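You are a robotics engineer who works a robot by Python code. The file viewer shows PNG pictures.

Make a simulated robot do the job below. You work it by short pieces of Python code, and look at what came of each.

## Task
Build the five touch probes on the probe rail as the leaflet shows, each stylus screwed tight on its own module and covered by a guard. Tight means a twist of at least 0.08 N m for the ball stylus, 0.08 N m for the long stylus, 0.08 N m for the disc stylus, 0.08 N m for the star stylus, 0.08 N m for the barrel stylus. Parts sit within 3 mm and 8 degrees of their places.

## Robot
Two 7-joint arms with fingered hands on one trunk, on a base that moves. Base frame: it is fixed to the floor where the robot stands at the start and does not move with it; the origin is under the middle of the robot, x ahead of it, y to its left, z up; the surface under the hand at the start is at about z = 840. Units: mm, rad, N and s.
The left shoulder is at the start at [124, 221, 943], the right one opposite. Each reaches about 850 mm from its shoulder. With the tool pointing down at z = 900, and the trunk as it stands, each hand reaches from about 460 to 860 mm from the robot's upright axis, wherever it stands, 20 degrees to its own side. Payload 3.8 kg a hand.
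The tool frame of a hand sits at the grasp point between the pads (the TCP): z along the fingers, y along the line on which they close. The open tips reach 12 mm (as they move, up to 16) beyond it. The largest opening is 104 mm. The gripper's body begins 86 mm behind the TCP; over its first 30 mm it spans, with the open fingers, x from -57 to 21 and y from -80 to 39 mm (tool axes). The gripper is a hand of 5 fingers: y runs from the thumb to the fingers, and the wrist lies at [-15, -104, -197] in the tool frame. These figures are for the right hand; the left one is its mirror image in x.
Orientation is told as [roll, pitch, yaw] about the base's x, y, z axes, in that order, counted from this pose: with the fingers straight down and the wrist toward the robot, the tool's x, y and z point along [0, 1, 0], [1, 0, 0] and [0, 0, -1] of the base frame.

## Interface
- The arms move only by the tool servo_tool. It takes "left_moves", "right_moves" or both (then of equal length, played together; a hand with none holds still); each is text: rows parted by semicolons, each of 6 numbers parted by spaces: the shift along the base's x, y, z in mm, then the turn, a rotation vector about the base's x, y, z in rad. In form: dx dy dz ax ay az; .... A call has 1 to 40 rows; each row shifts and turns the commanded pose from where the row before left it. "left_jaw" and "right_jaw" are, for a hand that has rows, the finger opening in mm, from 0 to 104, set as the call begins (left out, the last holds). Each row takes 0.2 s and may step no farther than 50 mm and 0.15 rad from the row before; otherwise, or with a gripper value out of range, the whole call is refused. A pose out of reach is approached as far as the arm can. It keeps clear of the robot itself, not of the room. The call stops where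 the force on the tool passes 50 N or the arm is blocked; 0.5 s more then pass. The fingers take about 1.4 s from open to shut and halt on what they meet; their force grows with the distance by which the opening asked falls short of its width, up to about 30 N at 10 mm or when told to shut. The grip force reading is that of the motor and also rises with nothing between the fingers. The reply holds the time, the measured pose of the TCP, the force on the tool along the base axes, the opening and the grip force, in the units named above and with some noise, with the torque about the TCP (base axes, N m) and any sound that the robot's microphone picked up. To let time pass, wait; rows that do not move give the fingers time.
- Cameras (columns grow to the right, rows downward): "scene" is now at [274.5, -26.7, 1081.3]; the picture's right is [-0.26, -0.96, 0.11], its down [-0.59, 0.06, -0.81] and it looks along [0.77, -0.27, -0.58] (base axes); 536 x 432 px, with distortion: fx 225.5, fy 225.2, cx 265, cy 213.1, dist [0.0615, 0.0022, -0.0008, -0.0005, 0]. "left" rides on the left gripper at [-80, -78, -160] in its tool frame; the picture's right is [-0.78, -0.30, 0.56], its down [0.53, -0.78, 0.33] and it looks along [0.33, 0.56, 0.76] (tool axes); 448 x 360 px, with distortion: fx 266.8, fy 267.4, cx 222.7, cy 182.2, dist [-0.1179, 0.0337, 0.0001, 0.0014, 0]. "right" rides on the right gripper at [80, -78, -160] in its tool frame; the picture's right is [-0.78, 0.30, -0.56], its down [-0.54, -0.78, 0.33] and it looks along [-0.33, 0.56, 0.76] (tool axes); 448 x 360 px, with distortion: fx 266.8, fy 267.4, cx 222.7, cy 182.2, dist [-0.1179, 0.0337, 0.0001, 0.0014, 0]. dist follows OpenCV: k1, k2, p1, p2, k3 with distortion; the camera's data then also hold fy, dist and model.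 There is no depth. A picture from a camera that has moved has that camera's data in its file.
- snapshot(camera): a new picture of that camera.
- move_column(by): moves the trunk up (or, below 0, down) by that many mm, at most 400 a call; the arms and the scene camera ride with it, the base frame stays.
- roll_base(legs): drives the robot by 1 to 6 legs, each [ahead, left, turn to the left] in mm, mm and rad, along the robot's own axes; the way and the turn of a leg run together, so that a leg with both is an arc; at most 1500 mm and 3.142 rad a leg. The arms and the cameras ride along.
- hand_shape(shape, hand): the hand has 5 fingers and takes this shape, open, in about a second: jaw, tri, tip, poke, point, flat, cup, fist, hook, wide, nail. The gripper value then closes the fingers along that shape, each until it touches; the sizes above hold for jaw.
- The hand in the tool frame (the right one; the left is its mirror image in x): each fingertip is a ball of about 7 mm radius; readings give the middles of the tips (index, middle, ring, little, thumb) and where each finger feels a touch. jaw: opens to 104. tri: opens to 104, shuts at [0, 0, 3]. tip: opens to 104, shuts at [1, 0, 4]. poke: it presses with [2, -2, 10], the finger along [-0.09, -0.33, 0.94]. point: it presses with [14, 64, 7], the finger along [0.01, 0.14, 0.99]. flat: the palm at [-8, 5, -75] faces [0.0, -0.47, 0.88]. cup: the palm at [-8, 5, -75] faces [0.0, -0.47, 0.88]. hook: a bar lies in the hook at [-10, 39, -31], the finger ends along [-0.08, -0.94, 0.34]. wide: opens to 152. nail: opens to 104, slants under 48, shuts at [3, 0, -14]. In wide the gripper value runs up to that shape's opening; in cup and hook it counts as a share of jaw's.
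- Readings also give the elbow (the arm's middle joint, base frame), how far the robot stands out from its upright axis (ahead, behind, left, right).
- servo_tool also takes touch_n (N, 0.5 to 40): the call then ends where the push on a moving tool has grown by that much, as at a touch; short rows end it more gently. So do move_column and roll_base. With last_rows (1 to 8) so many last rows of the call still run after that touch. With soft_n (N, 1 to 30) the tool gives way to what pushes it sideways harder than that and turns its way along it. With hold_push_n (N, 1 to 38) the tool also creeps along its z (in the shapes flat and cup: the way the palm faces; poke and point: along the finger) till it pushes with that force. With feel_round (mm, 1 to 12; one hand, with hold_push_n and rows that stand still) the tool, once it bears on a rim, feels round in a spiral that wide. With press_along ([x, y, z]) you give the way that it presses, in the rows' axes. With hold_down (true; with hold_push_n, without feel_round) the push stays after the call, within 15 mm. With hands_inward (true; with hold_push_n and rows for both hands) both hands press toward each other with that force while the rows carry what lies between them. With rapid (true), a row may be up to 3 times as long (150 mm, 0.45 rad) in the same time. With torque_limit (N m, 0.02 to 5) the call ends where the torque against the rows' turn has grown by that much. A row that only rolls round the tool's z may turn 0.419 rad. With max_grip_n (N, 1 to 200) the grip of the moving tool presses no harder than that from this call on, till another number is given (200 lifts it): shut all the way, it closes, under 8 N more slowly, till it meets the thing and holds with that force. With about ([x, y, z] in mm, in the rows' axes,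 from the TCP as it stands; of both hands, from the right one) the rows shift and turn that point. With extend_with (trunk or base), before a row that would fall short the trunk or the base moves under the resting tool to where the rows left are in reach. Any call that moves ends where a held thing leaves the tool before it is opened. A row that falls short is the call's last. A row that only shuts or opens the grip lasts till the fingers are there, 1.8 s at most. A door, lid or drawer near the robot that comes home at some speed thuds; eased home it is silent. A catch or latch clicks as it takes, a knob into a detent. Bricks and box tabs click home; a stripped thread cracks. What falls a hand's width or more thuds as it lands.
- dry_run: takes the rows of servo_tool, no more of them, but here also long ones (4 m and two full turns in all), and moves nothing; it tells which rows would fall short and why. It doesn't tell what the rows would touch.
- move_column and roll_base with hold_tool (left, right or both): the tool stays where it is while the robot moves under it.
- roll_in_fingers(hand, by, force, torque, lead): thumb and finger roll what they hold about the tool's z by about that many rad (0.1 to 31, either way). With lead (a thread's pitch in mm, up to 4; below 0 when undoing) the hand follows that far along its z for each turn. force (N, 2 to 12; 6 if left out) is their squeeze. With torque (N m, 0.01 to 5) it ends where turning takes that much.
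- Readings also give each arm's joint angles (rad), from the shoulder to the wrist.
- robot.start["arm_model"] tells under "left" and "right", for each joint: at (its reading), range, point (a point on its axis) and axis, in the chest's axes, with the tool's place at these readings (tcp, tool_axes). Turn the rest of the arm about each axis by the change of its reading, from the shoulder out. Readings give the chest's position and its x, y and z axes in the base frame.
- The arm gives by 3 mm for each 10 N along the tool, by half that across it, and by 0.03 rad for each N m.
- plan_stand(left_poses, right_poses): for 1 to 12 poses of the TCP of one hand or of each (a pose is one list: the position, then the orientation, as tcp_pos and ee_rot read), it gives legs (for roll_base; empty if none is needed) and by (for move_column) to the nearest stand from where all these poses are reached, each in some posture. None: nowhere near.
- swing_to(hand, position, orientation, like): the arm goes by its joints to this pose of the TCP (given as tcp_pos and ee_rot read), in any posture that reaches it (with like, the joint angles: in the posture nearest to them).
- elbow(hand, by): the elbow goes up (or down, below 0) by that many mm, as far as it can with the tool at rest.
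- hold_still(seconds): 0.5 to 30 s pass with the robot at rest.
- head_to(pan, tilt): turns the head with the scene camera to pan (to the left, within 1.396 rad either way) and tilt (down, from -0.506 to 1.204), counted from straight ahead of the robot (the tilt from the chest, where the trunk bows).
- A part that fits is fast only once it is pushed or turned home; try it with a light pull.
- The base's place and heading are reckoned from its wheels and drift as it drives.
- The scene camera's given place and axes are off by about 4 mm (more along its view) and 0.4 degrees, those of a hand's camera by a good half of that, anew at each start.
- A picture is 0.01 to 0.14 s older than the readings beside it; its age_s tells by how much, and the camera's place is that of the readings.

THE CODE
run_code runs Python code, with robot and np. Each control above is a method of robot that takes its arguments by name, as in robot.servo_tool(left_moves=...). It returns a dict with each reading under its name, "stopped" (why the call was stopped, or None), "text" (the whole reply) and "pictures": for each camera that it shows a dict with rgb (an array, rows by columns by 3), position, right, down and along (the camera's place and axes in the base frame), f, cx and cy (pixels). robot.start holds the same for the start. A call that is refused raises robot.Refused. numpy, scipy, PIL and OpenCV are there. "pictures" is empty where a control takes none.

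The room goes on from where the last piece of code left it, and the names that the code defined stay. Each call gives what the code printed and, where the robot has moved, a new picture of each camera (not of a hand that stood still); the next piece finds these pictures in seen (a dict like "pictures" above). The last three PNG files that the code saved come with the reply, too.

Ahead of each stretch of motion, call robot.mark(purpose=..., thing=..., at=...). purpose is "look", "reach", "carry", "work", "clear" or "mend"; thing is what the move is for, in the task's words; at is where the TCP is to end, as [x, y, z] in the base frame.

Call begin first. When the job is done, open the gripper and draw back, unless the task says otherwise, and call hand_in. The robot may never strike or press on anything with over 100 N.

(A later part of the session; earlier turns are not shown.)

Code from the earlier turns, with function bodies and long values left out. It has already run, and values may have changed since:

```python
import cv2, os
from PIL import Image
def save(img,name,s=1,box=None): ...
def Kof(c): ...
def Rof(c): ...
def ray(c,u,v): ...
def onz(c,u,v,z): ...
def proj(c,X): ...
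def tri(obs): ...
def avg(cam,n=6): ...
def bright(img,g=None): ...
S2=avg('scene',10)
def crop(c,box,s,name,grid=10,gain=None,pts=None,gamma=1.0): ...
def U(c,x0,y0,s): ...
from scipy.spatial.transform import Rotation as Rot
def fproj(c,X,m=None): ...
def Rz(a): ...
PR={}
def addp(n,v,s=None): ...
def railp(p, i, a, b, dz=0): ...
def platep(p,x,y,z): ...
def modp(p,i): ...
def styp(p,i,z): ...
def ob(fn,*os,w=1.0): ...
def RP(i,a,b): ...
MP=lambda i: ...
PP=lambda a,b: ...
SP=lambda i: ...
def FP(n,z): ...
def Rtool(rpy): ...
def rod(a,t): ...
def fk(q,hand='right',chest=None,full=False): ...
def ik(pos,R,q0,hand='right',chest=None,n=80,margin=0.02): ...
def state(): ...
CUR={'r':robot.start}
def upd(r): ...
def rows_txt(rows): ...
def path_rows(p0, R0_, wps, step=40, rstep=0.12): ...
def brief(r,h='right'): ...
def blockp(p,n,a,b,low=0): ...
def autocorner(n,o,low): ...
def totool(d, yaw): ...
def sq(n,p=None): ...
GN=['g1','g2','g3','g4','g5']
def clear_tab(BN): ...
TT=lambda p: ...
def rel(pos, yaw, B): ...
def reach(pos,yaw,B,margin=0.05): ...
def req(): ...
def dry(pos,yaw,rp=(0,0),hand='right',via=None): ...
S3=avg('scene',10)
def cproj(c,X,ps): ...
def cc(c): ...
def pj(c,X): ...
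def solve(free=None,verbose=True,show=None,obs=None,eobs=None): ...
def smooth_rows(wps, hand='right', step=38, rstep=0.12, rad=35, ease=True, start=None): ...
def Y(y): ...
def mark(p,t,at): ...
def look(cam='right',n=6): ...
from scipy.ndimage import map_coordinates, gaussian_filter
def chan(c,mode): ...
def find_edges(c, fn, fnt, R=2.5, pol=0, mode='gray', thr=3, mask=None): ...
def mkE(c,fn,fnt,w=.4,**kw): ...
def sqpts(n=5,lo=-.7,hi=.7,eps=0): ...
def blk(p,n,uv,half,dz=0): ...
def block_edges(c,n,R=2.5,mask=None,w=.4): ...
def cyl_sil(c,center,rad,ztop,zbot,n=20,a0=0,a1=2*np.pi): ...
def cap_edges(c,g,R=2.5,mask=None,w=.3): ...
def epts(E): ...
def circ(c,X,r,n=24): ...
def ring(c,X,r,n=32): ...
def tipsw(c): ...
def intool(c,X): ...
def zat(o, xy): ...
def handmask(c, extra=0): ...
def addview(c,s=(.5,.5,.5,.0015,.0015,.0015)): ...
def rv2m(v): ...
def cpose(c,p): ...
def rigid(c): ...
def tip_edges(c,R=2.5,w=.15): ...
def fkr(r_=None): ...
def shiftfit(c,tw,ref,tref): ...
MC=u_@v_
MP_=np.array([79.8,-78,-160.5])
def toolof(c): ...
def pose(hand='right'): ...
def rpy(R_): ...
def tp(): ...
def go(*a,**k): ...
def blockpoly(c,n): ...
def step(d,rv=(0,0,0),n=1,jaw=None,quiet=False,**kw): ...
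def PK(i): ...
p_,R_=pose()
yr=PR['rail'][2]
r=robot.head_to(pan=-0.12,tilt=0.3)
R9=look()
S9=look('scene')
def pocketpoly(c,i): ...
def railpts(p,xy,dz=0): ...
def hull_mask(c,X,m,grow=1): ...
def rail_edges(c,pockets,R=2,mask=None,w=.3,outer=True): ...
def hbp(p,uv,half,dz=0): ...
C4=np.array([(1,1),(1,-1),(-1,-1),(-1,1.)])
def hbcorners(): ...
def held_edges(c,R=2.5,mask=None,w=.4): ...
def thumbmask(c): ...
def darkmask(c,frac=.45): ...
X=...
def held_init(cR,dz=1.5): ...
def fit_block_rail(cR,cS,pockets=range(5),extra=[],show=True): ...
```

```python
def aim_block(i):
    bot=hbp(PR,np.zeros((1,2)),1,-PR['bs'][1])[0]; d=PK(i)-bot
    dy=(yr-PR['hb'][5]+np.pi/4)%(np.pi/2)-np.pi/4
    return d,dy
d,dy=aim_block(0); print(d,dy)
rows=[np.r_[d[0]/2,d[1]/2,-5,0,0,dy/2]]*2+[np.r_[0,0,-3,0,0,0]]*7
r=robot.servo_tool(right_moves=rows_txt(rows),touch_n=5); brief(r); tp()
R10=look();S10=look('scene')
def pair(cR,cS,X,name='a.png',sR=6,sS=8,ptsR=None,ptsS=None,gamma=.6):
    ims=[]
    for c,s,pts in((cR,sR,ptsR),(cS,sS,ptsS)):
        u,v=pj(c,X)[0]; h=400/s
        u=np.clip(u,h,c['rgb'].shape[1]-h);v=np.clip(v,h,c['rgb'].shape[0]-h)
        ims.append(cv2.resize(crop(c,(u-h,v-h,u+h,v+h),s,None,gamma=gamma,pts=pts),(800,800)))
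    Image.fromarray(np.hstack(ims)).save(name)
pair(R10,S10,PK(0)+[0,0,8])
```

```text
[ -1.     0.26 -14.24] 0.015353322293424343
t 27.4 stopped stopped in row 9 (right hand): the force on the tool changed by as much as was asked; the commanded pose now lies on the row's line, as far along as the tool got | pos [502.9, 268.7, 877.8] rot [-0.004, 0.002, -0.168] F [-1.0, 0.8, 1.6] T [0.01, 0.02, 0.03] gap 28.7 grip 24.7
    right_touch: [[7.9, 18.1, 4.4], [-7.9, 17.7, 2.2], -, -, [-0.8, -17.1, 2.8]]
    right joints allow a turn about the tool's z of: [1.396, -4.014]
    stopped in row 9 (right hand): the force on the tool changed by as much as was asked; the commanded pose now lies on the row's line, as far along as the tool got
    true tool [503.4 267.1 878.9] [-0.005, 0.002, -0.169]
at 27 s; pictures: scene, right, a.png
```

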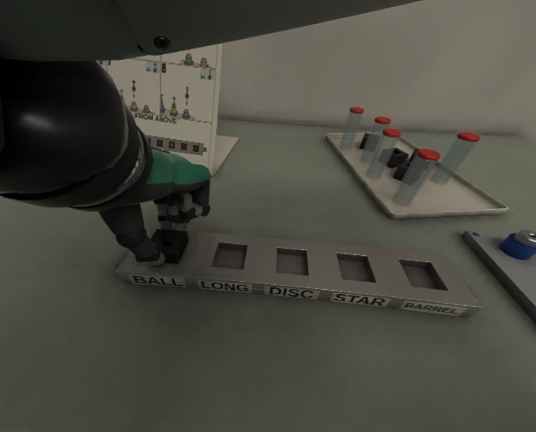

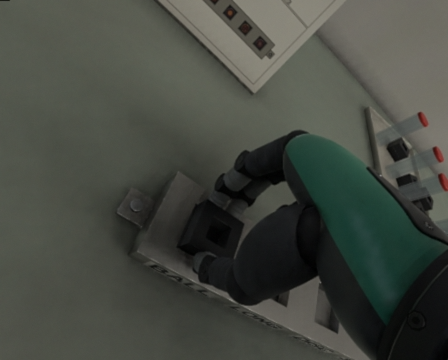

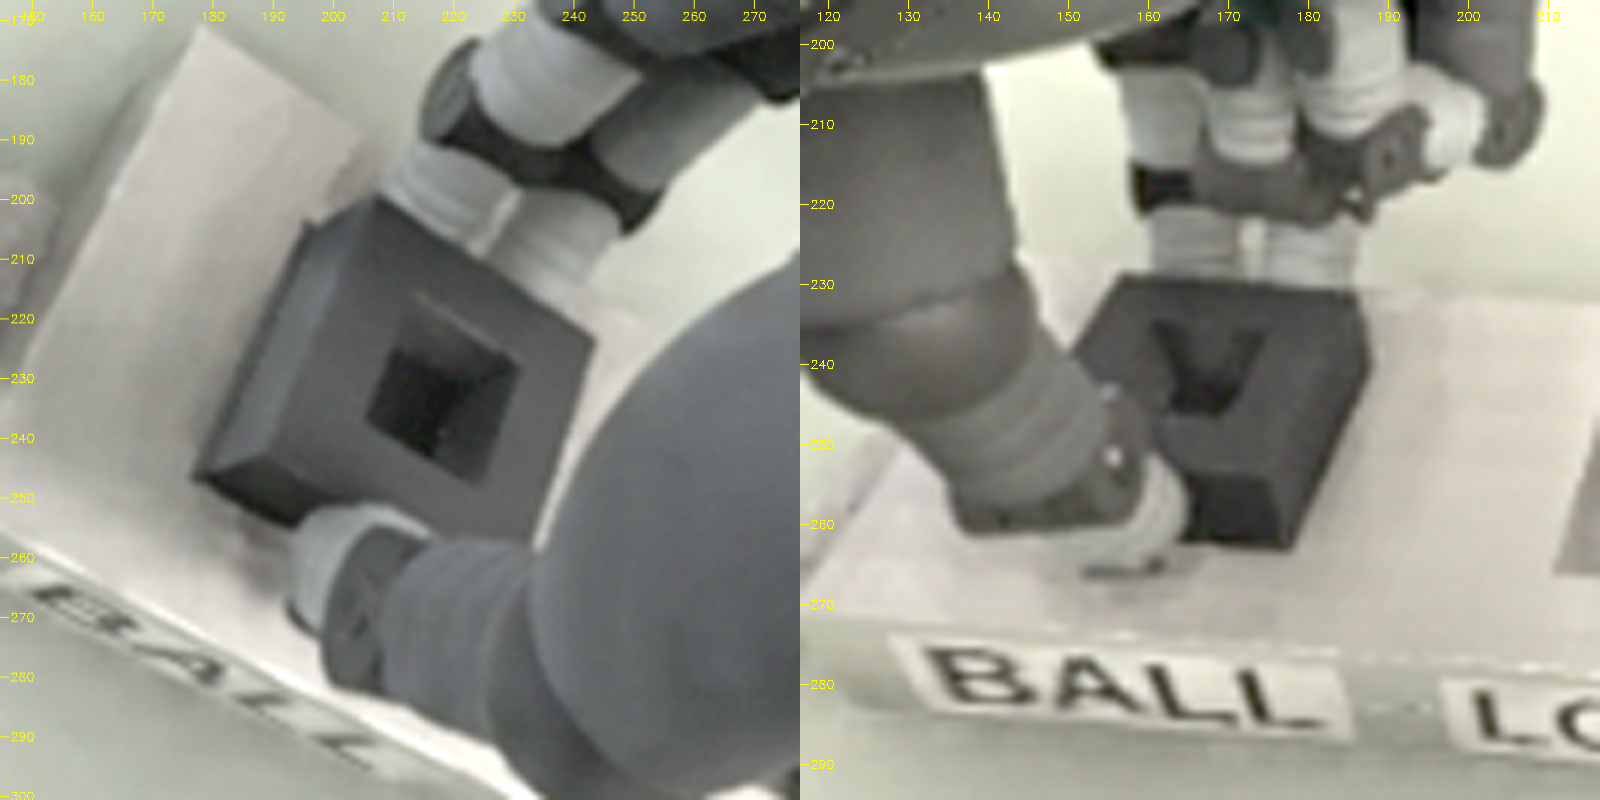

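```python
mark('work','black block: press home in the BALL pocket',np.r_[PK(0)[:2],877])
r=step([0,0,0],n=5,hold_push_n=14); print(r['right_fingertips'])
R11=look();S11=look('scene')
E,Eb=fit_block_rail(R11,S11,show=False); print(PR['hb'])
```

```text
t 28.6 stopped None | pos [503.8, 268.2, 875.9] rot [-0.001, -0.003, -0.17] F [-1.7, -0.9, 13.7] T [0.08, 0.05, 0.01] gap 29.1 grip 24.8
    right_mean force: [-0.49, 0.68, 10.22]
    right_touch: [[8.3, 17.4, 2.8], [-8.8, 18.0, 3.3], -, -, [0.5, -17.6, 2.4]]
    right joints allow a turn about the tool's z of: [1.571, -4.189]
    true tool [503.7 269.  879.2] [-0.002, -0.002, -0.168]
[[8.1, 21.9, 2.4], [-8.0, 22.0, 2.8], [-25.4, -3.4, -65.0], [-37.5, -5.8, -70.2], [-0.3, -23.1, 2.8]]
v14 [0.1229, -2.1306, -1.8322, 0.0005, -0.0, -0.0002] +- [0.543, 0.676, 0.813, 0.002, 0.002, 0.002]
v15 [0.2463, -0.0593, 0.0588, -0.0002, -0.0005, 0.0001] +- [0.481, 0.506, 0.531, 0.001, 0.002, 0.001]
hb [503.3336, 267.1025, 881.3606, 0.0002, 0.008, -0.1852] +- [0.485, 0.422, 0.688, 0.015, 0.017, 0.015]
rms/max 
edges r0.44 r0.66 s0.34 s0.24 s0.21 s0.11 s0.71 r0.19 r0.19 r0.64 s0.49 s0.18 s1.01
[503.33 267.1  881.36   0.     0.01  -0.19]
at 29 s; pictures: scene
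```

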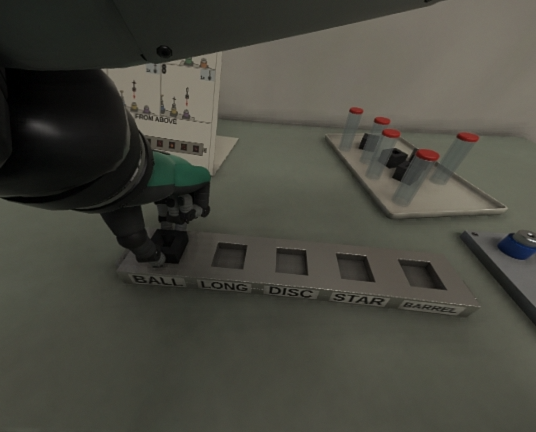

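```python
r=step([0,0,4.5],n=3)
R12=look();S12=look('scene')
E,Eb=fit_block_rail(R12,S12,show=True); print(PR['hb'])
```

```text
t 29.4 stopped None | pos [503.8, 268.1, 876.4] rot [0.0, 0.001, -0.168] F [0.2, -0.1, 4.5] T [0.01, 0.0, -0.02] gap 29.1 grip 25.0
    right_touch: [[8.3, 18.0, 2.7], [-8.2, 17.6, 2.8], -, -, [-0.1, -17.4, 3.4]]
    right joints allow a turn about the tool's z of: [1.571, -4.014]
    true tool [503.2 269.2 877. ] [-0.003, 0.001, -0.168]
v16 [0.8397, -2.6246, 0.2944, 0.0, -0.0004, -0.0006] +- [0.543, 0.622, 0.762, 0.002, 0.002, 0.002]
v17 [0.0921, -0.0628, 0.1432, -0.0005, -0.0003, 0.0004] +- [0.481, 0.51, 0.553, 0.001, 0.002, 0.001]
hb [503.3905, 266.9929, 881.2052, 0.0043, 0.0075, -0.1847] +- [0.472, 0.423, 0.698, 0.015, 0.017, 0.015]
rms/max 
edges r0.30 r0.38 s0.13 s0.14 s0.22 s0.11 s0.66 r0.17 r0.14 r0.67 s0.56 s0.17 s0.86
[503.39 266.99 881.21   0.     0.01  -0.18]
at 29 s; pictures: scene, a.png
```

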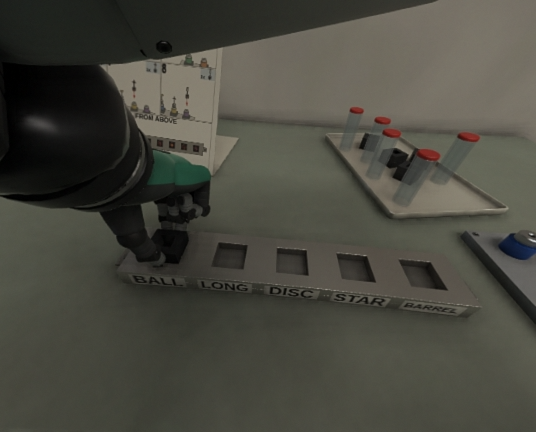

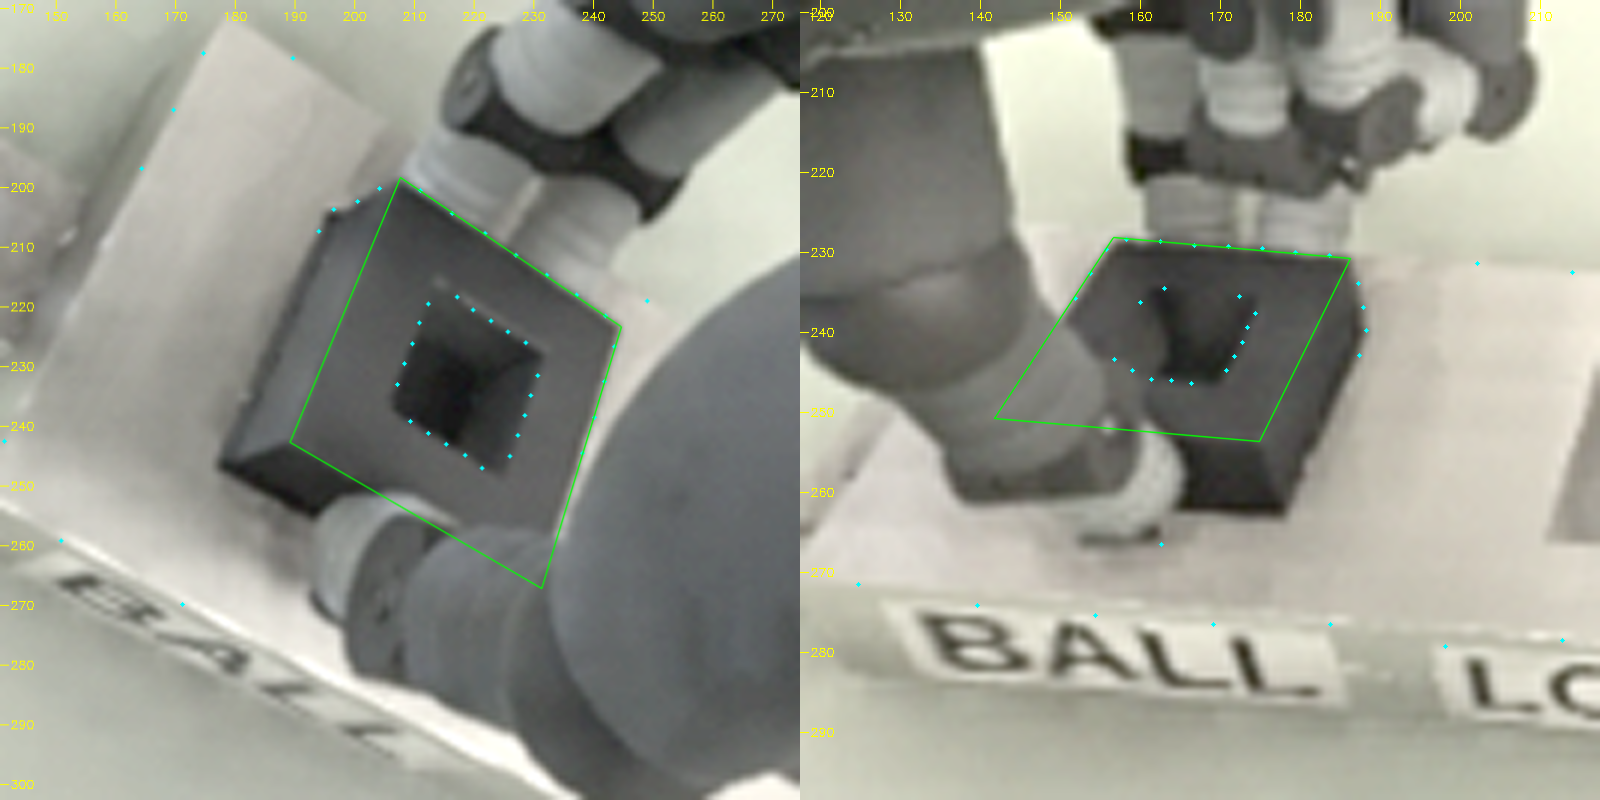

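```python
r=robot.servo_tool(right_moves=rows_txt([[0,0,1.2,0,0,0]]*3+[[0]*6]*3)); brief(r); tp()
R12=look();S12=look('scene')
E,Eb=fit_block_rail(R12,S12,show=False); print(PR['hb'])
```

```text
t 31.2 stopped None | pos [503.7, 267.7, 877.8] rot [-0.002, 0.001, -0.168] F [-1.4, 1.5, -0.1] T [0.03, 0.0, 0.03] gap 29.0 grip 25.0
    right_mean force: [-0.09, 0.75, -0.55]
    right_touch: [[8.2, 18.0, 3.0], [-8.3, 18.4, 2.6], -, -, [0.3, -17.9, 2.7]]
    right joints allow a turn about the tool's z of: [1.396, -4.014]
    true tool [503.9 269.6 877.8] [-0.004, 0.002, -0.169]
v18 [0.2373, 0.6289, 2.5067, -0.0003, 0.0001, 0.0006] +- [0.552, 0.82, 0.794, 0.002, 0.002, 0.002]
v19 [0.353, -0.2176, -0.1032, -0.0004, -0.0005, -0.0002] +- [0.495, 0.515, 0.554, 0.001, 0.002, 0.001]
hb [505.4345, 267.9292, 879.0951, -0.0557, -0.0573, -0.1809] +- [0.511, 0.514, 0.682, 0.013, 0.014, 0.014]
rms/max 
edges r0.21 r0.41 s0.18 s0.20 s0.14 s0.16 s0.73 r0.31 r0.53 r0.89 s0.52 s0.22 s0.69
[505.43 267.93 879.1   -0.06  -0.06  -0.18]
at 31 s; pictures: scene
```

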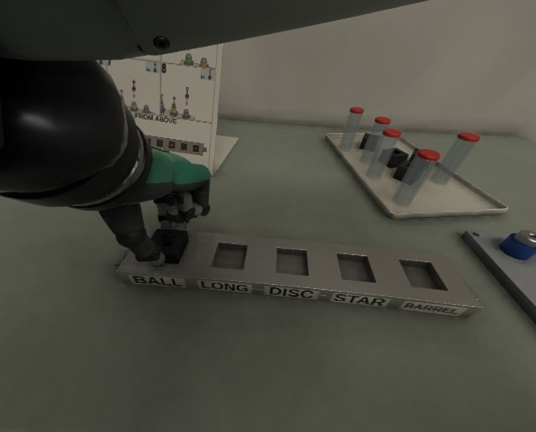

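```python
r=robot.servo_tool(right_moves=rows_txt([[0,0,1.0,0,0,0]]*3+[[0]*6]*3)); brief(r); tp()
R13=look();S13=look('scene')
im=[crop(c,(140,205,210,275),10,None,gamma=.6) for c in(S11,S13)]
Image.fromarray(np.hstack(im)).save('a.png')
```

```text
t 32.5 stopped None | pos [502.4, 267.0, 880.8] rot [-0.002, 0.003, -0.169] F [-0.3, 1.7, -0.2] T [0.05, 0.0, -0.03] gap 28.9 grip 25.5
    right_mean force: [-0.1, 1.75, -0.81]
    right_touch: [[9.0, 17.9, 2.3], [-8.3, 18.5, 2.5], -, -, [-0.2, -18.2, 3.5]]
    right joints allow a turn about the tool's z of: [1.396, -4.014]
    true tool [503.6 267.6 881.1] [-0.005, 0.002, -0.172]
at 33 s; pictures: scene, a.png
```

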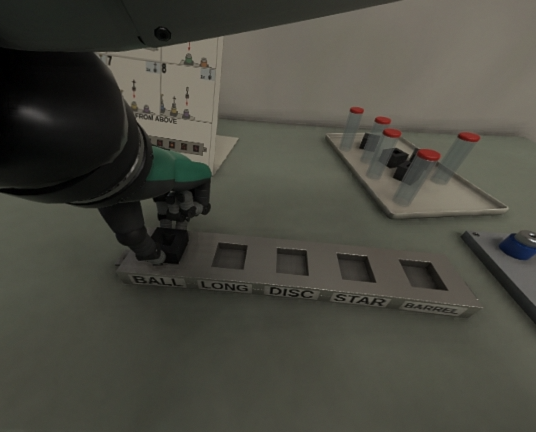

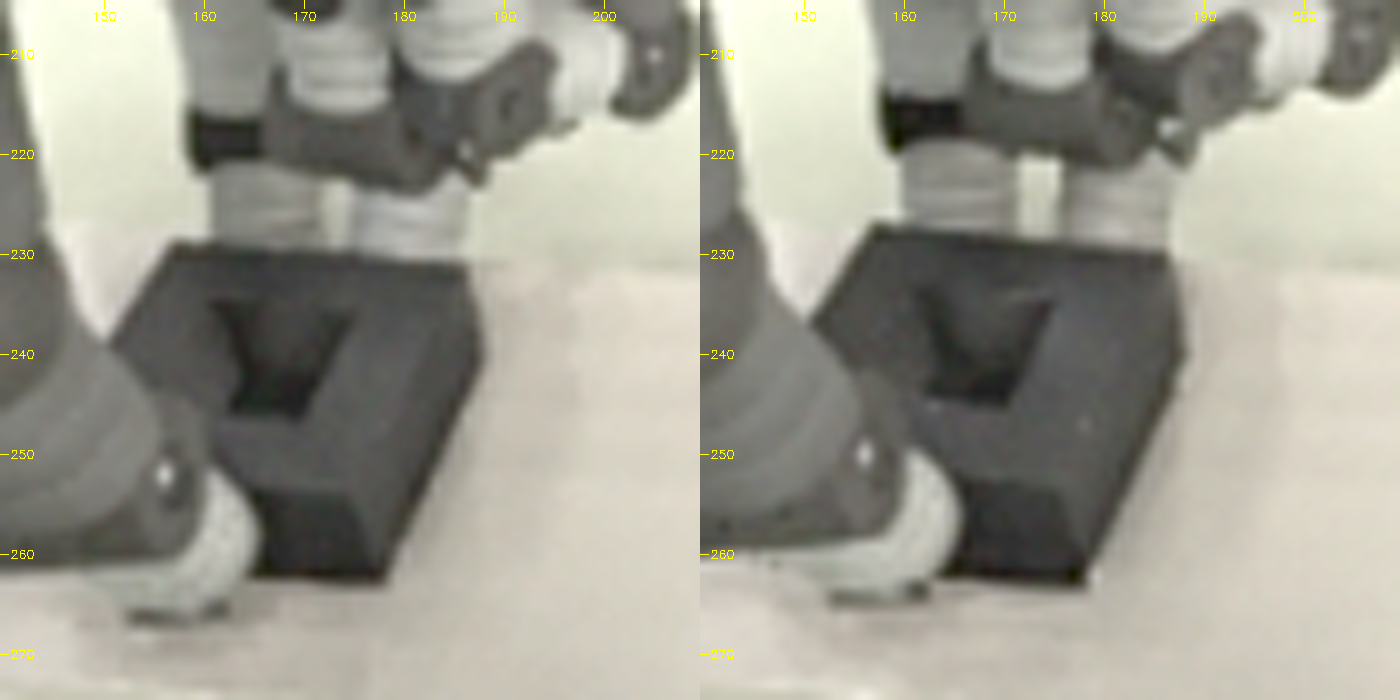

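```python
addp('pd',[11],[3])
for c in(S9,S3,S2):
    for R_ in(2,1.5):
        E=[]
        for i in (1,2,3,4):
            t=np.linspace(-.6,.6,7)
            f=lambda e,i=i,t=t:(lambda p:railpts(p,np.c_[t*0+1,t+e]*p['rail'][5]/2+[0,(2-i)*p['rail'][4]],-p['pd'][0]))
            E+=mkE(c,f(0),f(.02),R=R_,thr=2)
        solve(free=['pd'],obs=[],eobs=E,verbose=R_==1.5)
crop(S9,(205,230,385,295),8.8,'a.png',pts=epts([e for e in E if e[1] is S9])+[pj(S9,railpts(PR,np.array([[1,-1],[1,1.]])*PR['rail'][5]/2+[0,(2-i)*PR['rail'][4]],-10)) for i in(1,2,3)])
```

```text
pd [11.4498] +- [0.282]
rms/max 
edges s0.14 s0.10 s0.15 s0.55
pd [11.6254] +- [0.253]
rms/max 
edges s0.15 s0.14 s0.13 s0.16
pd [11.6344] +- [0.279]
rms/max 
edges s0.50 s0.45 s0.12 s0.15
at 33 s; pictures: a.png
```

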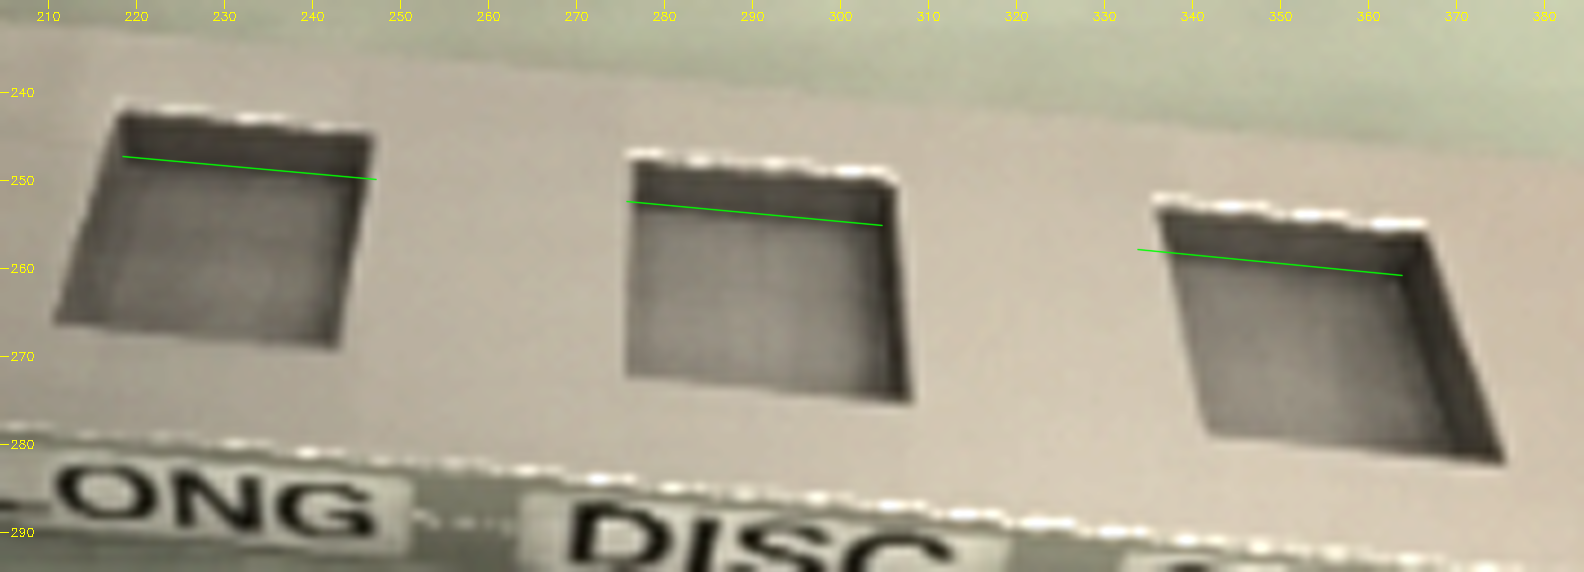

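```python
def pose(hand='right'):
    r=CUR['r']; p_,R_=np.array(r[hand+'_tcp_pos'],float),Rtool(r[hand+'_ee_rot'])
    if hand=='right':
        p2,R2_=toolof(robot.snapshot(camera='right')['pictures']['right'])
        return (p_+p2)/2, rv2m(Rot.from_matrix(R2_@R_.T).as_rotvec()/2)@R_
    return p_,R_
def look(cam='right',n=6):
    c=avg(cam,n); c['name']=cam; c['tool']=pose('right'); c['tips']=np.array(CUR['r']['right_fingertips'])
    if cam=='right':
        c['given']=c['position']; p_,R_=c['tool']; c['position']=p_+R_@MP_; c['right'],c['down'],c['along']=MC@R_.T
    return c
mark('work','black block: seat in the BALL pocket',np.r_[PK(0)[:2],877])
r=robot.servo_tool(right_moves=rows_txt([[0,0.5,-2,0,0,0]]+[[0,0,-2,0,0,0]]*3),touch_n=4); brief(r)
mark('clear','black block',np.r_[PK(0)[:2],930])
r=step([0,0,0],jaw=48,quiet=True)
p_,R_=pose()
y5=PR['yb5'][0]-np.pi/2
mark('reach','black block',np.r_[PR['b5'],872])
r=go([(np.r_[p_[:2],945],R_),([590,60,985],None),(np.r_[PR['b5'],985],Y(y5)),(np.r_[PR['b5'],955],Y(y5))],rad=40)
R14=look();S14=look('scene')
crop(S14,(130,210,260,290),10,'b.png',gamma=.6)
```

```text
t 33.9 stopped stopped in row 4 (right hand): the force on the tool changed by as much as was asked; the commanded pose now lies on the row's line, as far along as the tool got | pos [503.8, 269.6, 877.6] rot [-0.007, 0.004, -0.169] F [-1.1, -0.1, 2.3] T [0.02, -0.02, -0.04] gap 28.9 grip 25.1
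    right_touch: [[8.1, 18.0, 2.5], [-8.3, 17.4, 3.1], -, -, [-0.9, -18.4, 3.1]]
    right joints allow a turn about the tool's z of: [1.396, -4.014]
    stopped in row 4 (right hand): the force on the tool changed by as much as was asked; the commanded pose now lies on the row's line, as far along as the tool got
t 35.4 stopped None | pos [502.5, 266.5, 877.5] rot [-0.007, 0.005, -0.167] F [0.2, 0.6, -0.2] T [-0.01, -0.01, 0.02] gap 48.7 grip 0.0
    right_mean force: [-0.03, 0.2, 0.68]
    right joints allow a turn about the tool's z of: [1.396, -4.014]
t 39.5 stopped None | pos [735.1, -213.1, 953.6] rot [0.002, -0.002, -0.648] F [0.5, 0.4, 0.6] T [0.01, -0.03, -0.04] gap 48.7 grip 0.1
    right joints allow a turn about the tool's z of: [1.222, -1.571]
    elbow [343.1, -245.6, 1045.0] q [2.546, 0.934, -1.799, 1.295, 1.292, -1.506, 0.944]
    true tool [ 735.5 -212.8  954.2] [0.001, -0.003, -0.647]
at 39 s; pictures: scene, right, b.png
```

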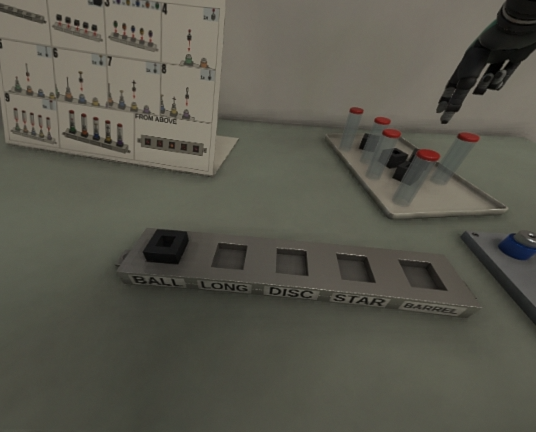

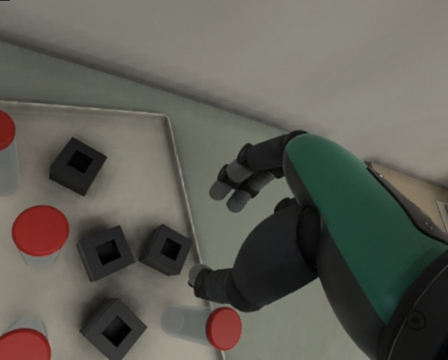

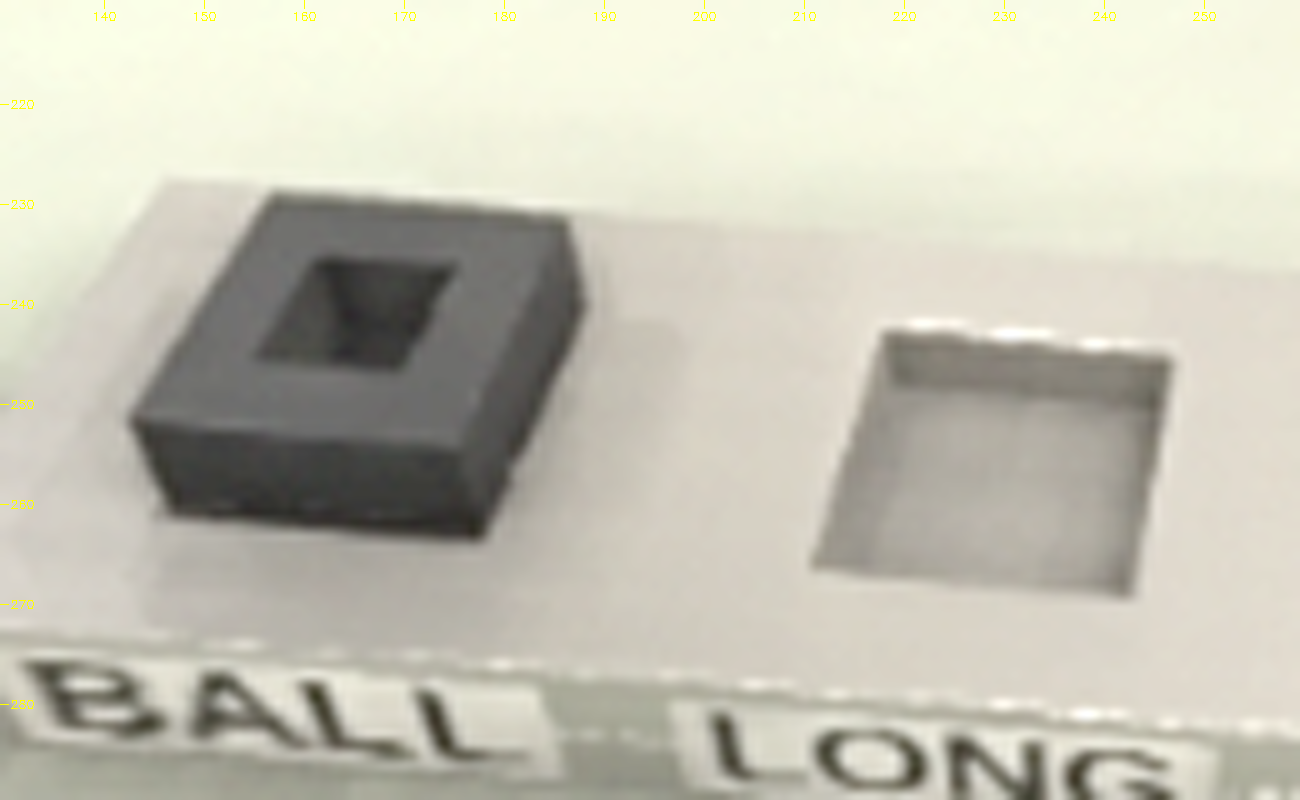

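```python
TRAY_B=['b1','b2','b3','b5']; TRAY_G=list(GN)
def fit_tray(c,blocks=None,guards=None,free_extra=[],verbose=True):
    addview(c,(1.2,1.2,1.2,.002,.002,.002)); m0=handmask(c)
    for R_ in(3,2,1.5):
        E=[]; m=m0.copy()
        for g in TRAY_G:
            th=np.linspace(0,6.3,16); X=np.vstack([np.c_[PR[g][0]+15*np.cos(th),PR[g][1]+15*np.sin(th),th*0+z] for z in(848,PR['zg'][0])])
            if ((X-c['position'])@c['along']).min()>40 and np.abs(pj(c,X)-200).max()<600: m=hull_mask(c,X,m)
        for n in (TRAY_B if blocks is None else blocks): E+=block_edges(c,n,R_,mask=m,w=.3)
        for g in (TRAY_G if guards is None else guards):
            X=np.r_[PR[g],PR['zg'][0]]-c['position']
            if X@c['along']>0.6*np.linalg.norm(X): E+=cap_edges(c,g,R_,w=.2,mask=m0)
        solve(free=[c['vp']]+free_extra,obs=[],eobs=E,verbose=verbose and R_==1.5)
    return E
def truetool(c):
    v=PR[c['vp']]; Rv=rv2m(v[3:]); return c['position']+v[:3]+Rv@(c['tool'][0]-c['position']),Rv@c['tool'][1]
def caps_tri(g):
    h=g/2+7.3; k=(h-31.3)
    I=[((9.6,h,4),7),((10,37+.8*k,-10),8.5),((12.5,40+.45*k,-36),10),((11,22,-80),12)]
    M=[((-9,h,4),7),((-9,40+.8*k,-9),8.5),((-8,44+.45*k,-36),10),((-8,26,-82),12)]
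    Th=[((0,-h,3),8),((3,-42-.8*k,-17.5),10),((3,-44-.45*k,-52),12),((10,-32,-92),16)]
    Rg=[((-26,24,-80),12),((-28,24,-34),10),((-26,0,-38),8.5),((-25,-7,-58),7)]
    Lt=[((-44,20,-82),12),((-48,18,-42),10),((-40,-3,-44),8.5),((-36,-9,-63),7)]
    Palm=[[((9,15,-90),14),((5,-55,-135),20)],[((-15,15,-90),14),((-15,-55,-135),24)],[((-44,12,-90),14),((-35,-55,-135),22)]]
    out=[]
    for nm,ch in [('index',I),('middle',M),('thumb',Th),('ring',Rg),('little',Lt)]+[('palm',x) for x in Palm]:
        for (a,ra_),(b,rb_) in zip(ch[:-1],ch[1:]):
            for t in np.linspace(0,1,7): out.append((nm,np.array(a)*(1-t)+np.array(b)*t,ra_*(1-t)+rb_*t))
    return out
def cyl_dist(X,c,r,ztop):
    dr=np.linalg.norm(X[:,:2]-c,axis=1)-r; dz=X[:,2]-ztop
    return np.where((dr>0)&(dz>0),np.hypot(dr,dz),np.maximum(dr,dz))
def clearance(pos,R_,caps,guards=None,blocks=[],thr=25):
    X=np.array([c[1] for c in caps])@R_.T+pos; rr=np.array([c[2] for c in caps]); out={}
    for g in (TRAY_G if guards is None else guards):
        d=cyl_dist(X,PR[g],14.5,PR['zg'][0])-rr; i=d.argmin()
        if d[i]<thr: out[g]=(round(d[i],1),caps[i][0])
    for n in blocks:
        L=(X-np.r_[PR[n],PR['zb'][0]])@Rz(PR['y'+n][0]); q=np.c_[np.abs(L[:,:2])-18,L[:,2]]
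        d=np.linalg.norm(np.maximum(q,0),axis=1)+np.minimum(q.max(1),0)-rr; i=d.argmin()
        if d[i]<15: out[n]=(round(d[i],1),caps[i][0])
    return {k:(float(v[0]),v[1]) for k,v in out.items()}
E=fit_tray(R14); print(truetool(R14)[0],rpy(truetool(R14)[1]),PR['b5'],y5)
for n,y,others in [('b5',y5,['b1','b2','b3']),('b3',PR['yb3'][0]-np.pi/2,['b1','b2']),('b3',PR['yb3'][0],['b1','b2']),('b2',PR['yb2'][0],['b1']),('b1',PR['yb1'][0],['b2'])]:
    print(n,round(y,2),clearance(np.r_[PR[n],871.5],Y(y),caps_tri(48),blocks=others))
crop(R14,(0,110,270,360),5.5,'a.png',gamma=.7,grid=20,pts=epts(E))
```

```text
v20 [-0.1143, 0.347, -0.4501, -0.0003, -0.0005, 0.0] +- [0.382, 0.369, 0.333, 0.002, 0.002, 0.001]
rms/max 
edges r0.15 r0.31 r0.23 r0.19 r0.16 r0.25 r0.11 r0.16 r0.76 r0.24 r0.30 r0.32
[ 735.45 -212.48  953.84] [ 0.   -0.   -0.65] [ 735.81 -212.62] -0.6511443107250857
b5 -0.65 {'g5': (18.6, 'thumb')}
b3 -0.59 {'g3': (8.9, 'thumb'), 'g4': (13.3, 'thumb')}
b3 0.98 {'g4': (2.5, 'index')}
b2 0.24 {'g3': (7.6, 'index'), 'b1': (-1.9, 'thumb')}
b1 0.6 {'g2': (8.0, 'index'), 'g3': (19.5, 'middle'), 'g5': (14.3, 'little'), 'b2': (-1.1, 'middle')}
at 39 s; pictures: a.png
```

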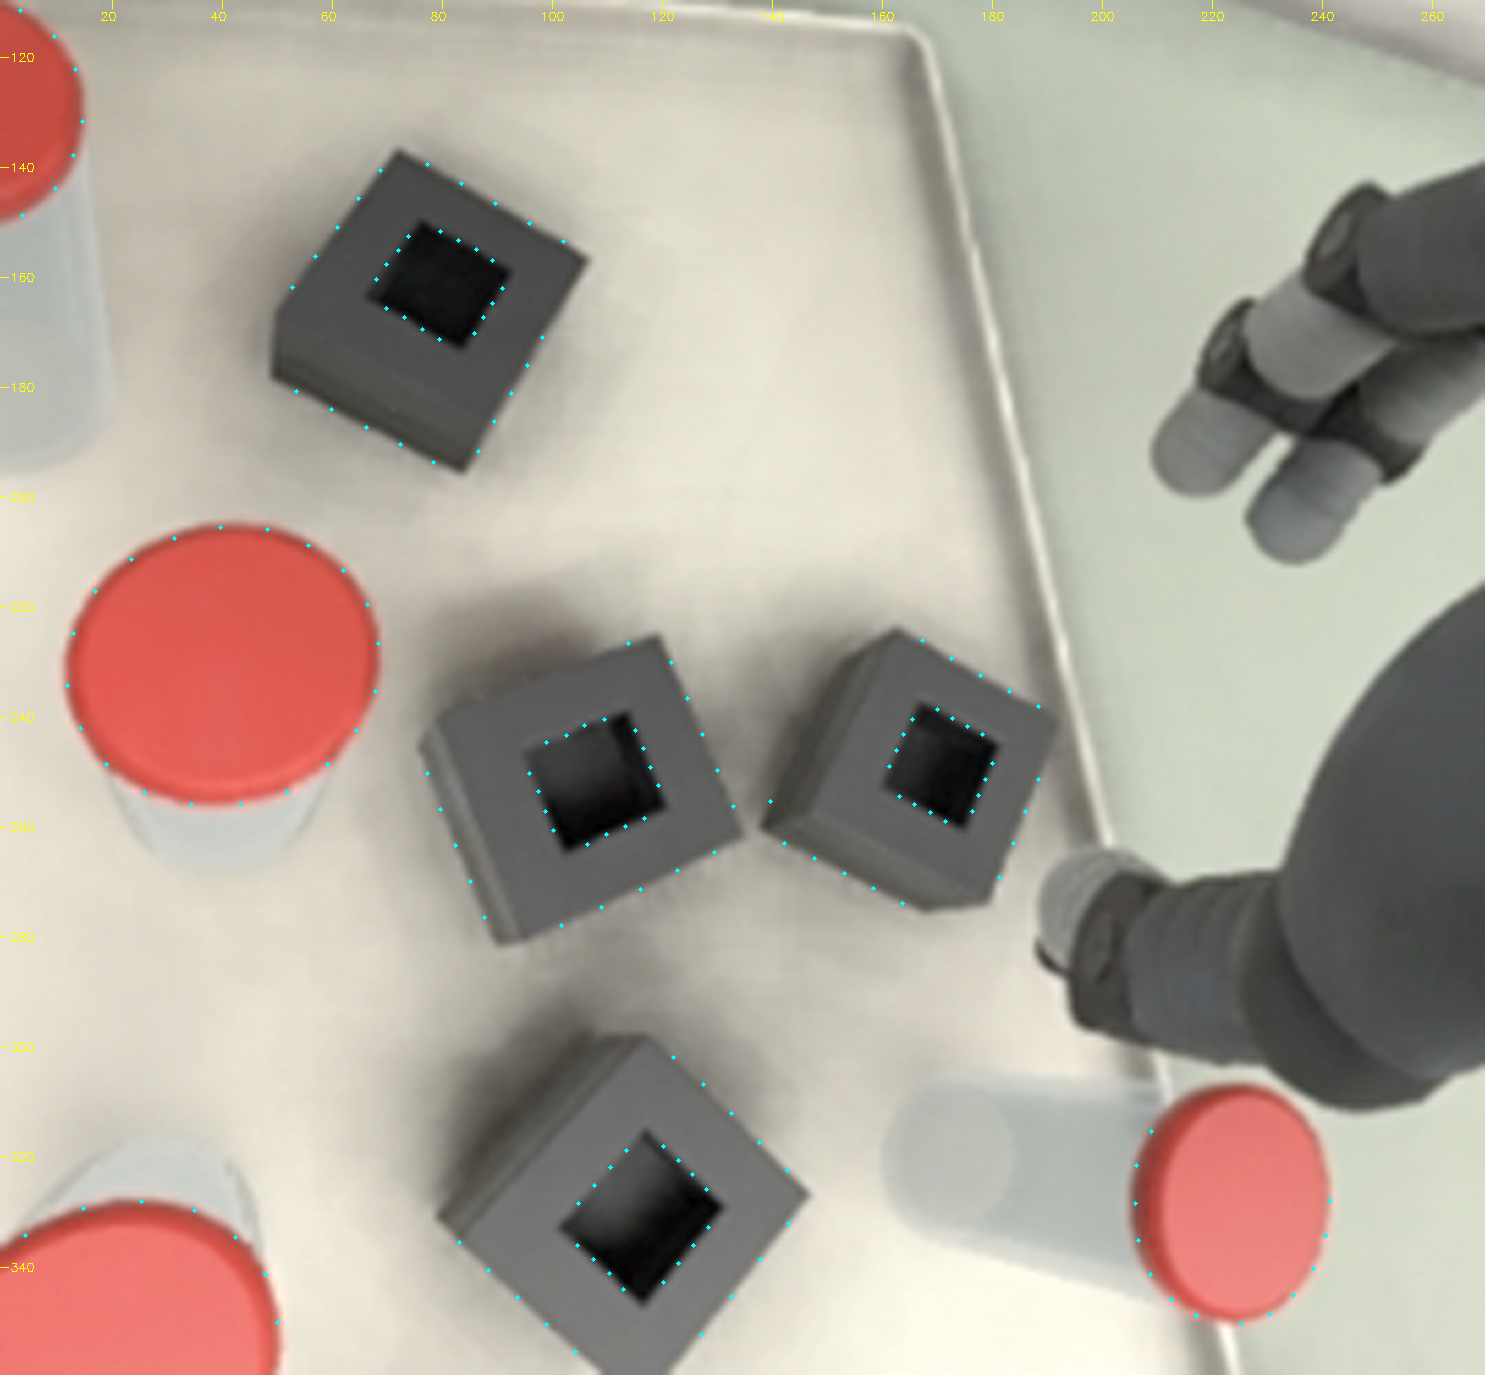

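```python
def goto_rel(c,target,yaw=None,via=[],**kw):
    # move so that the tool, as the picture c places it, comes to target
    pt,Rt=truetool(c); p_,R_=pose(); off=p_-pt
    Rn=R_ if yaw is None else Y(yaw)@Rt.T@R_
    return go([(np.array(v)+off,None) for v in via]+[(np.array(target)+off,Rn)],**kw)
r=goto_rel(R14,np.r_[PR['b5'],871.5],y5,step=28)
r=step([0,0,0],jaw=20,quiet=True)
ok=r['right_finger_gap']>26 and r['right_grasp_force']>15
def carry_block(i,yaw,via):
    p_,R_=pose(); mark('carry','black block to the %s pocket'%['BALL','LONG','DISC','STAR','BARREL'][i],np.r_[PK(i)[:2],878])
    return go([(np.r_[p_[:2],940],R_),(np.r_[p_[:2],988],R_)]+[(v,None) for v in via]+[(np.r_[PK(i)[:2],950],Y(yaw)),(np.r_[PK(i)[:2],903],Y(yaw))],rad=40)
if ok:
    r=carry_block(1,yr,[[620,-20,985]])
    R15=look();S15=look('scene')
    E,Eb=fit_block_rail(R15,S15,pockets=[1,2,3,4]); print(aim_block(1))
```

```text
t 40.8 stopped None | pos [738.0, -213.3, 871.4] rot [0.007, 0.006, -0.653] F [0.0, 0.0, -1.5] T [0.01, -0.02, 0.02] gap 48.7 grip 0.1
    right joints allow a turn about the tool's z of: [1.396, -1.745]
    elbow [335.9, -260.7, 1016.5] q [2.452, 1.018, -1.862, 1.433, 1.237, -1.384, 1.07]
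    true tool [ 737.5 -213.1  871.8] [0.005, 0.004, -0.655]
t 42.1 stopped None | pos [738.1, -213.5, 871.3] rot [0.007, 0.006, -0.653] F [0.3, -0.3, 0.5] T [-0.02, 0.0, -0.01] gap 29.6 grip 25.3
    right_mean force: [-0.13, -0.4, 0.03]
    right_touch: [[7.9, 18.7, 4.0], [-8.7, 18.6, 4.1], -, -, [-0.5, -17.6, 2.6]]
    right joints allow a turn about the tool's z of: [1.396, -1.745]
t 46.1 stopped None | pos [489.6, 196.1, 904.8] rot [-0.006, -0.006, -0.179] F [-0.3, 1.0, -0.6] T [-0.02, 0.0, 0.0] gap 28.7 grip 25.2
    right_touch: [[8.0, 19.3, 2.9], [-8.9, 19.0, 4.0], -, -, [0.0, -18.5, 2.8]]
    right joints allow a turn about the tool's z of: [1.745, -4.363]
    elbow [386.3, -126.0, 1116.0] q [2.672, 0.449, -1.607, 2.149, 1.607, -1.648, 1.84]
    true tool [489.7 195.4 905. ] [-0.007, -0.006, -0.179]
v21 [0.1577, -1.2606, -0.4467, -0.0002, -0.0002, -0.0001] +- [0.492, 0.482, 0.588, 0.002, 0.002, 0.001]
v22 [0.5386, -0.2557, -0.1642, 0.0, -0.0007, -0.0007] +- [0.484, 0.484, 0.49, 0.001, 0.002, 0.002]
hb [489.7466, 192.8002, 906.2229, -0.023, 0.0044, -0.1879] +- [0.402, 0.36, 0.637, 0.011, 0.013, 0.011]
rms/max 
edges r0.15 r0.16 r0.20 r0.55 s0.32 s0.28 s0.15 s0.87 r0.15 r0.32 r0.15 s0.18 s0.20 s0.16
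(array([  0.73,   2.67, -15.02]), np.float64(0.008341356864510319))
at 46 s; pictures: scene, right, a.png
```

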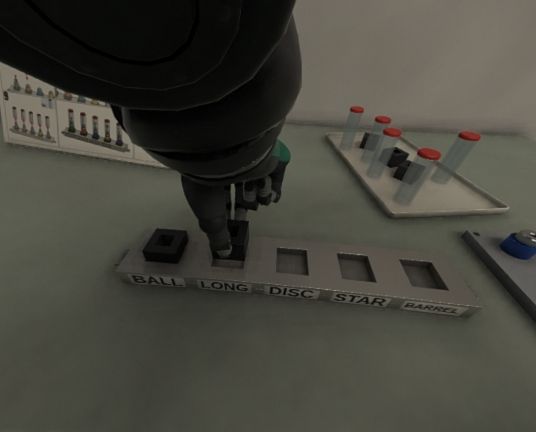

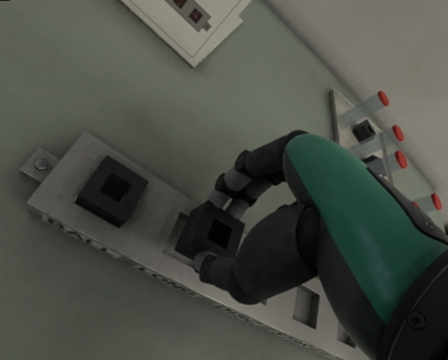

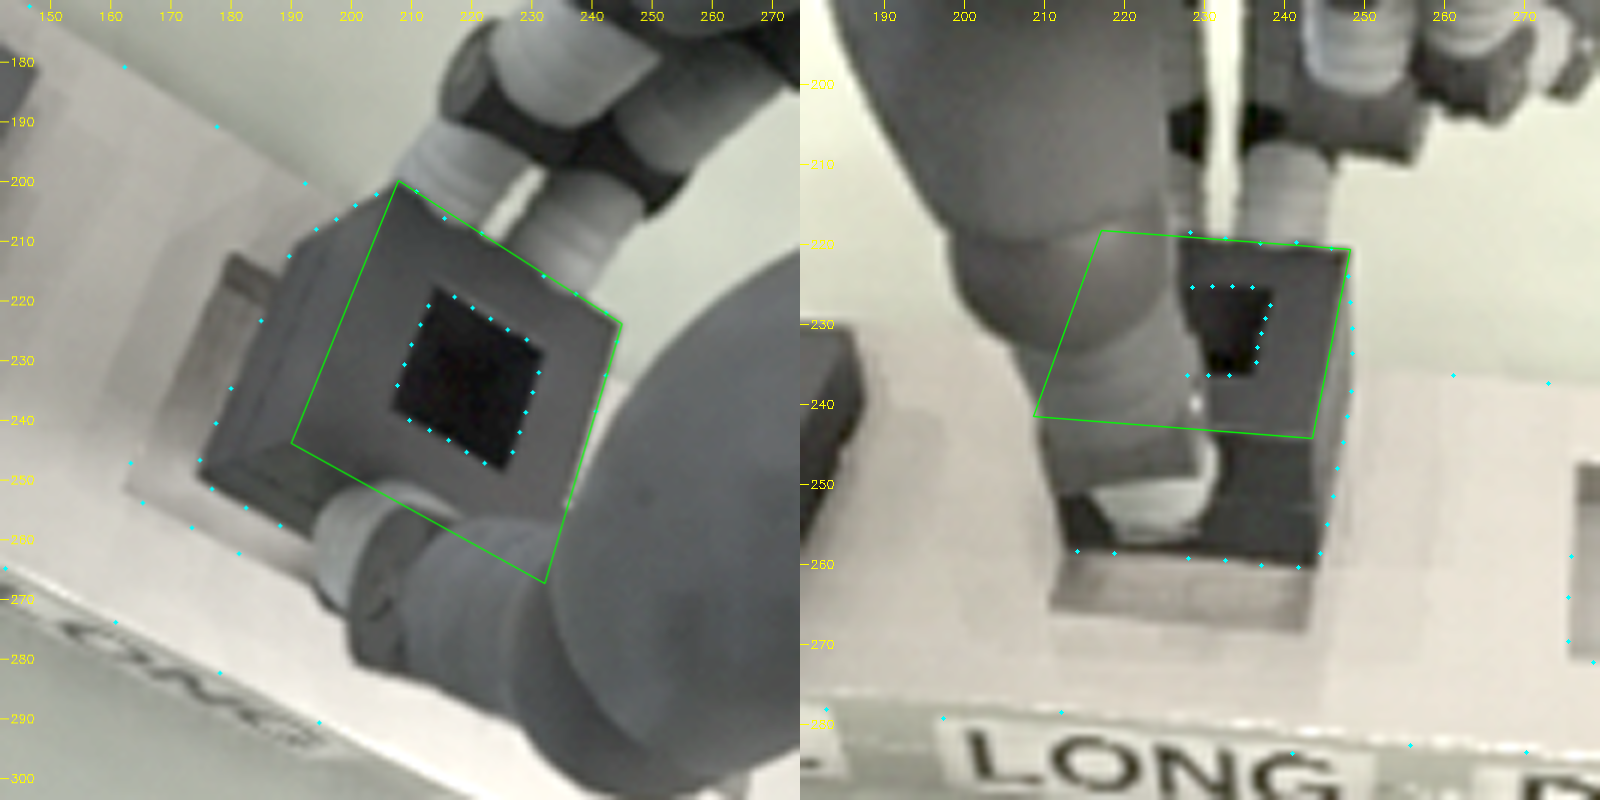

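```python
def insert_block(i,k=.7):
    d,dy=aim_block(i); rv=np.r_[-k*PR['hb'][3:5],dy]; d=d-np.cross(rv,[0,0,-25])
    h=-d[2]; a=max(h-4,2)
    rows=[np.r_[d[0]/2,d[1]/2,-a/2,rv/2]]*2+[np.r_[0,0,-(h-a+17)/7,0,0,0]]*7
    z0=pose()[0][2]
    r=robot.servo_tool(right_moves=rows_txt(rows),touch_n=5); brief(r); p_,_=tp()
    depth=z0-p_[2]-h; print('depth in pocket %.1f'%depth); return depth
dep=insert_block(1)
R16=look();S16=look('scene'); pair(R16,S16,PK(1)+[0,0,8])
```

```text
t 48.4 stopped stopped in row 9 (right hand): the force on the tool changed by as much as was asked; the commanded pose now lies on the row's line, as far along as the tool got | pos [489.3, 197.2, 879.1] rot [0.01, -0.003, -0.171] F [-0.7, -0.1, 1.5] T [0.03, 0.04, 0.01] gap 28.7 grip 25.7
    right_touch: [[9.5, 17.6, 3.6], [-9.4, 18.2, 4.9], -, -, [-0.4, -18.1, 2.7]]
    right joints allow a turn about the tool's z of: [1.745, -4.363]
    stopped in row 9 (right hand): the force on the tool changed by as much as was asked; the commanded pose now lies on the row's line, as far along as the tool got
    true tool [489.3 197.8 879.1] [0.01, -0.002, -0.172]
depth in pocket 10.8
at 48 s; pictures: scene, right, a.png
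```

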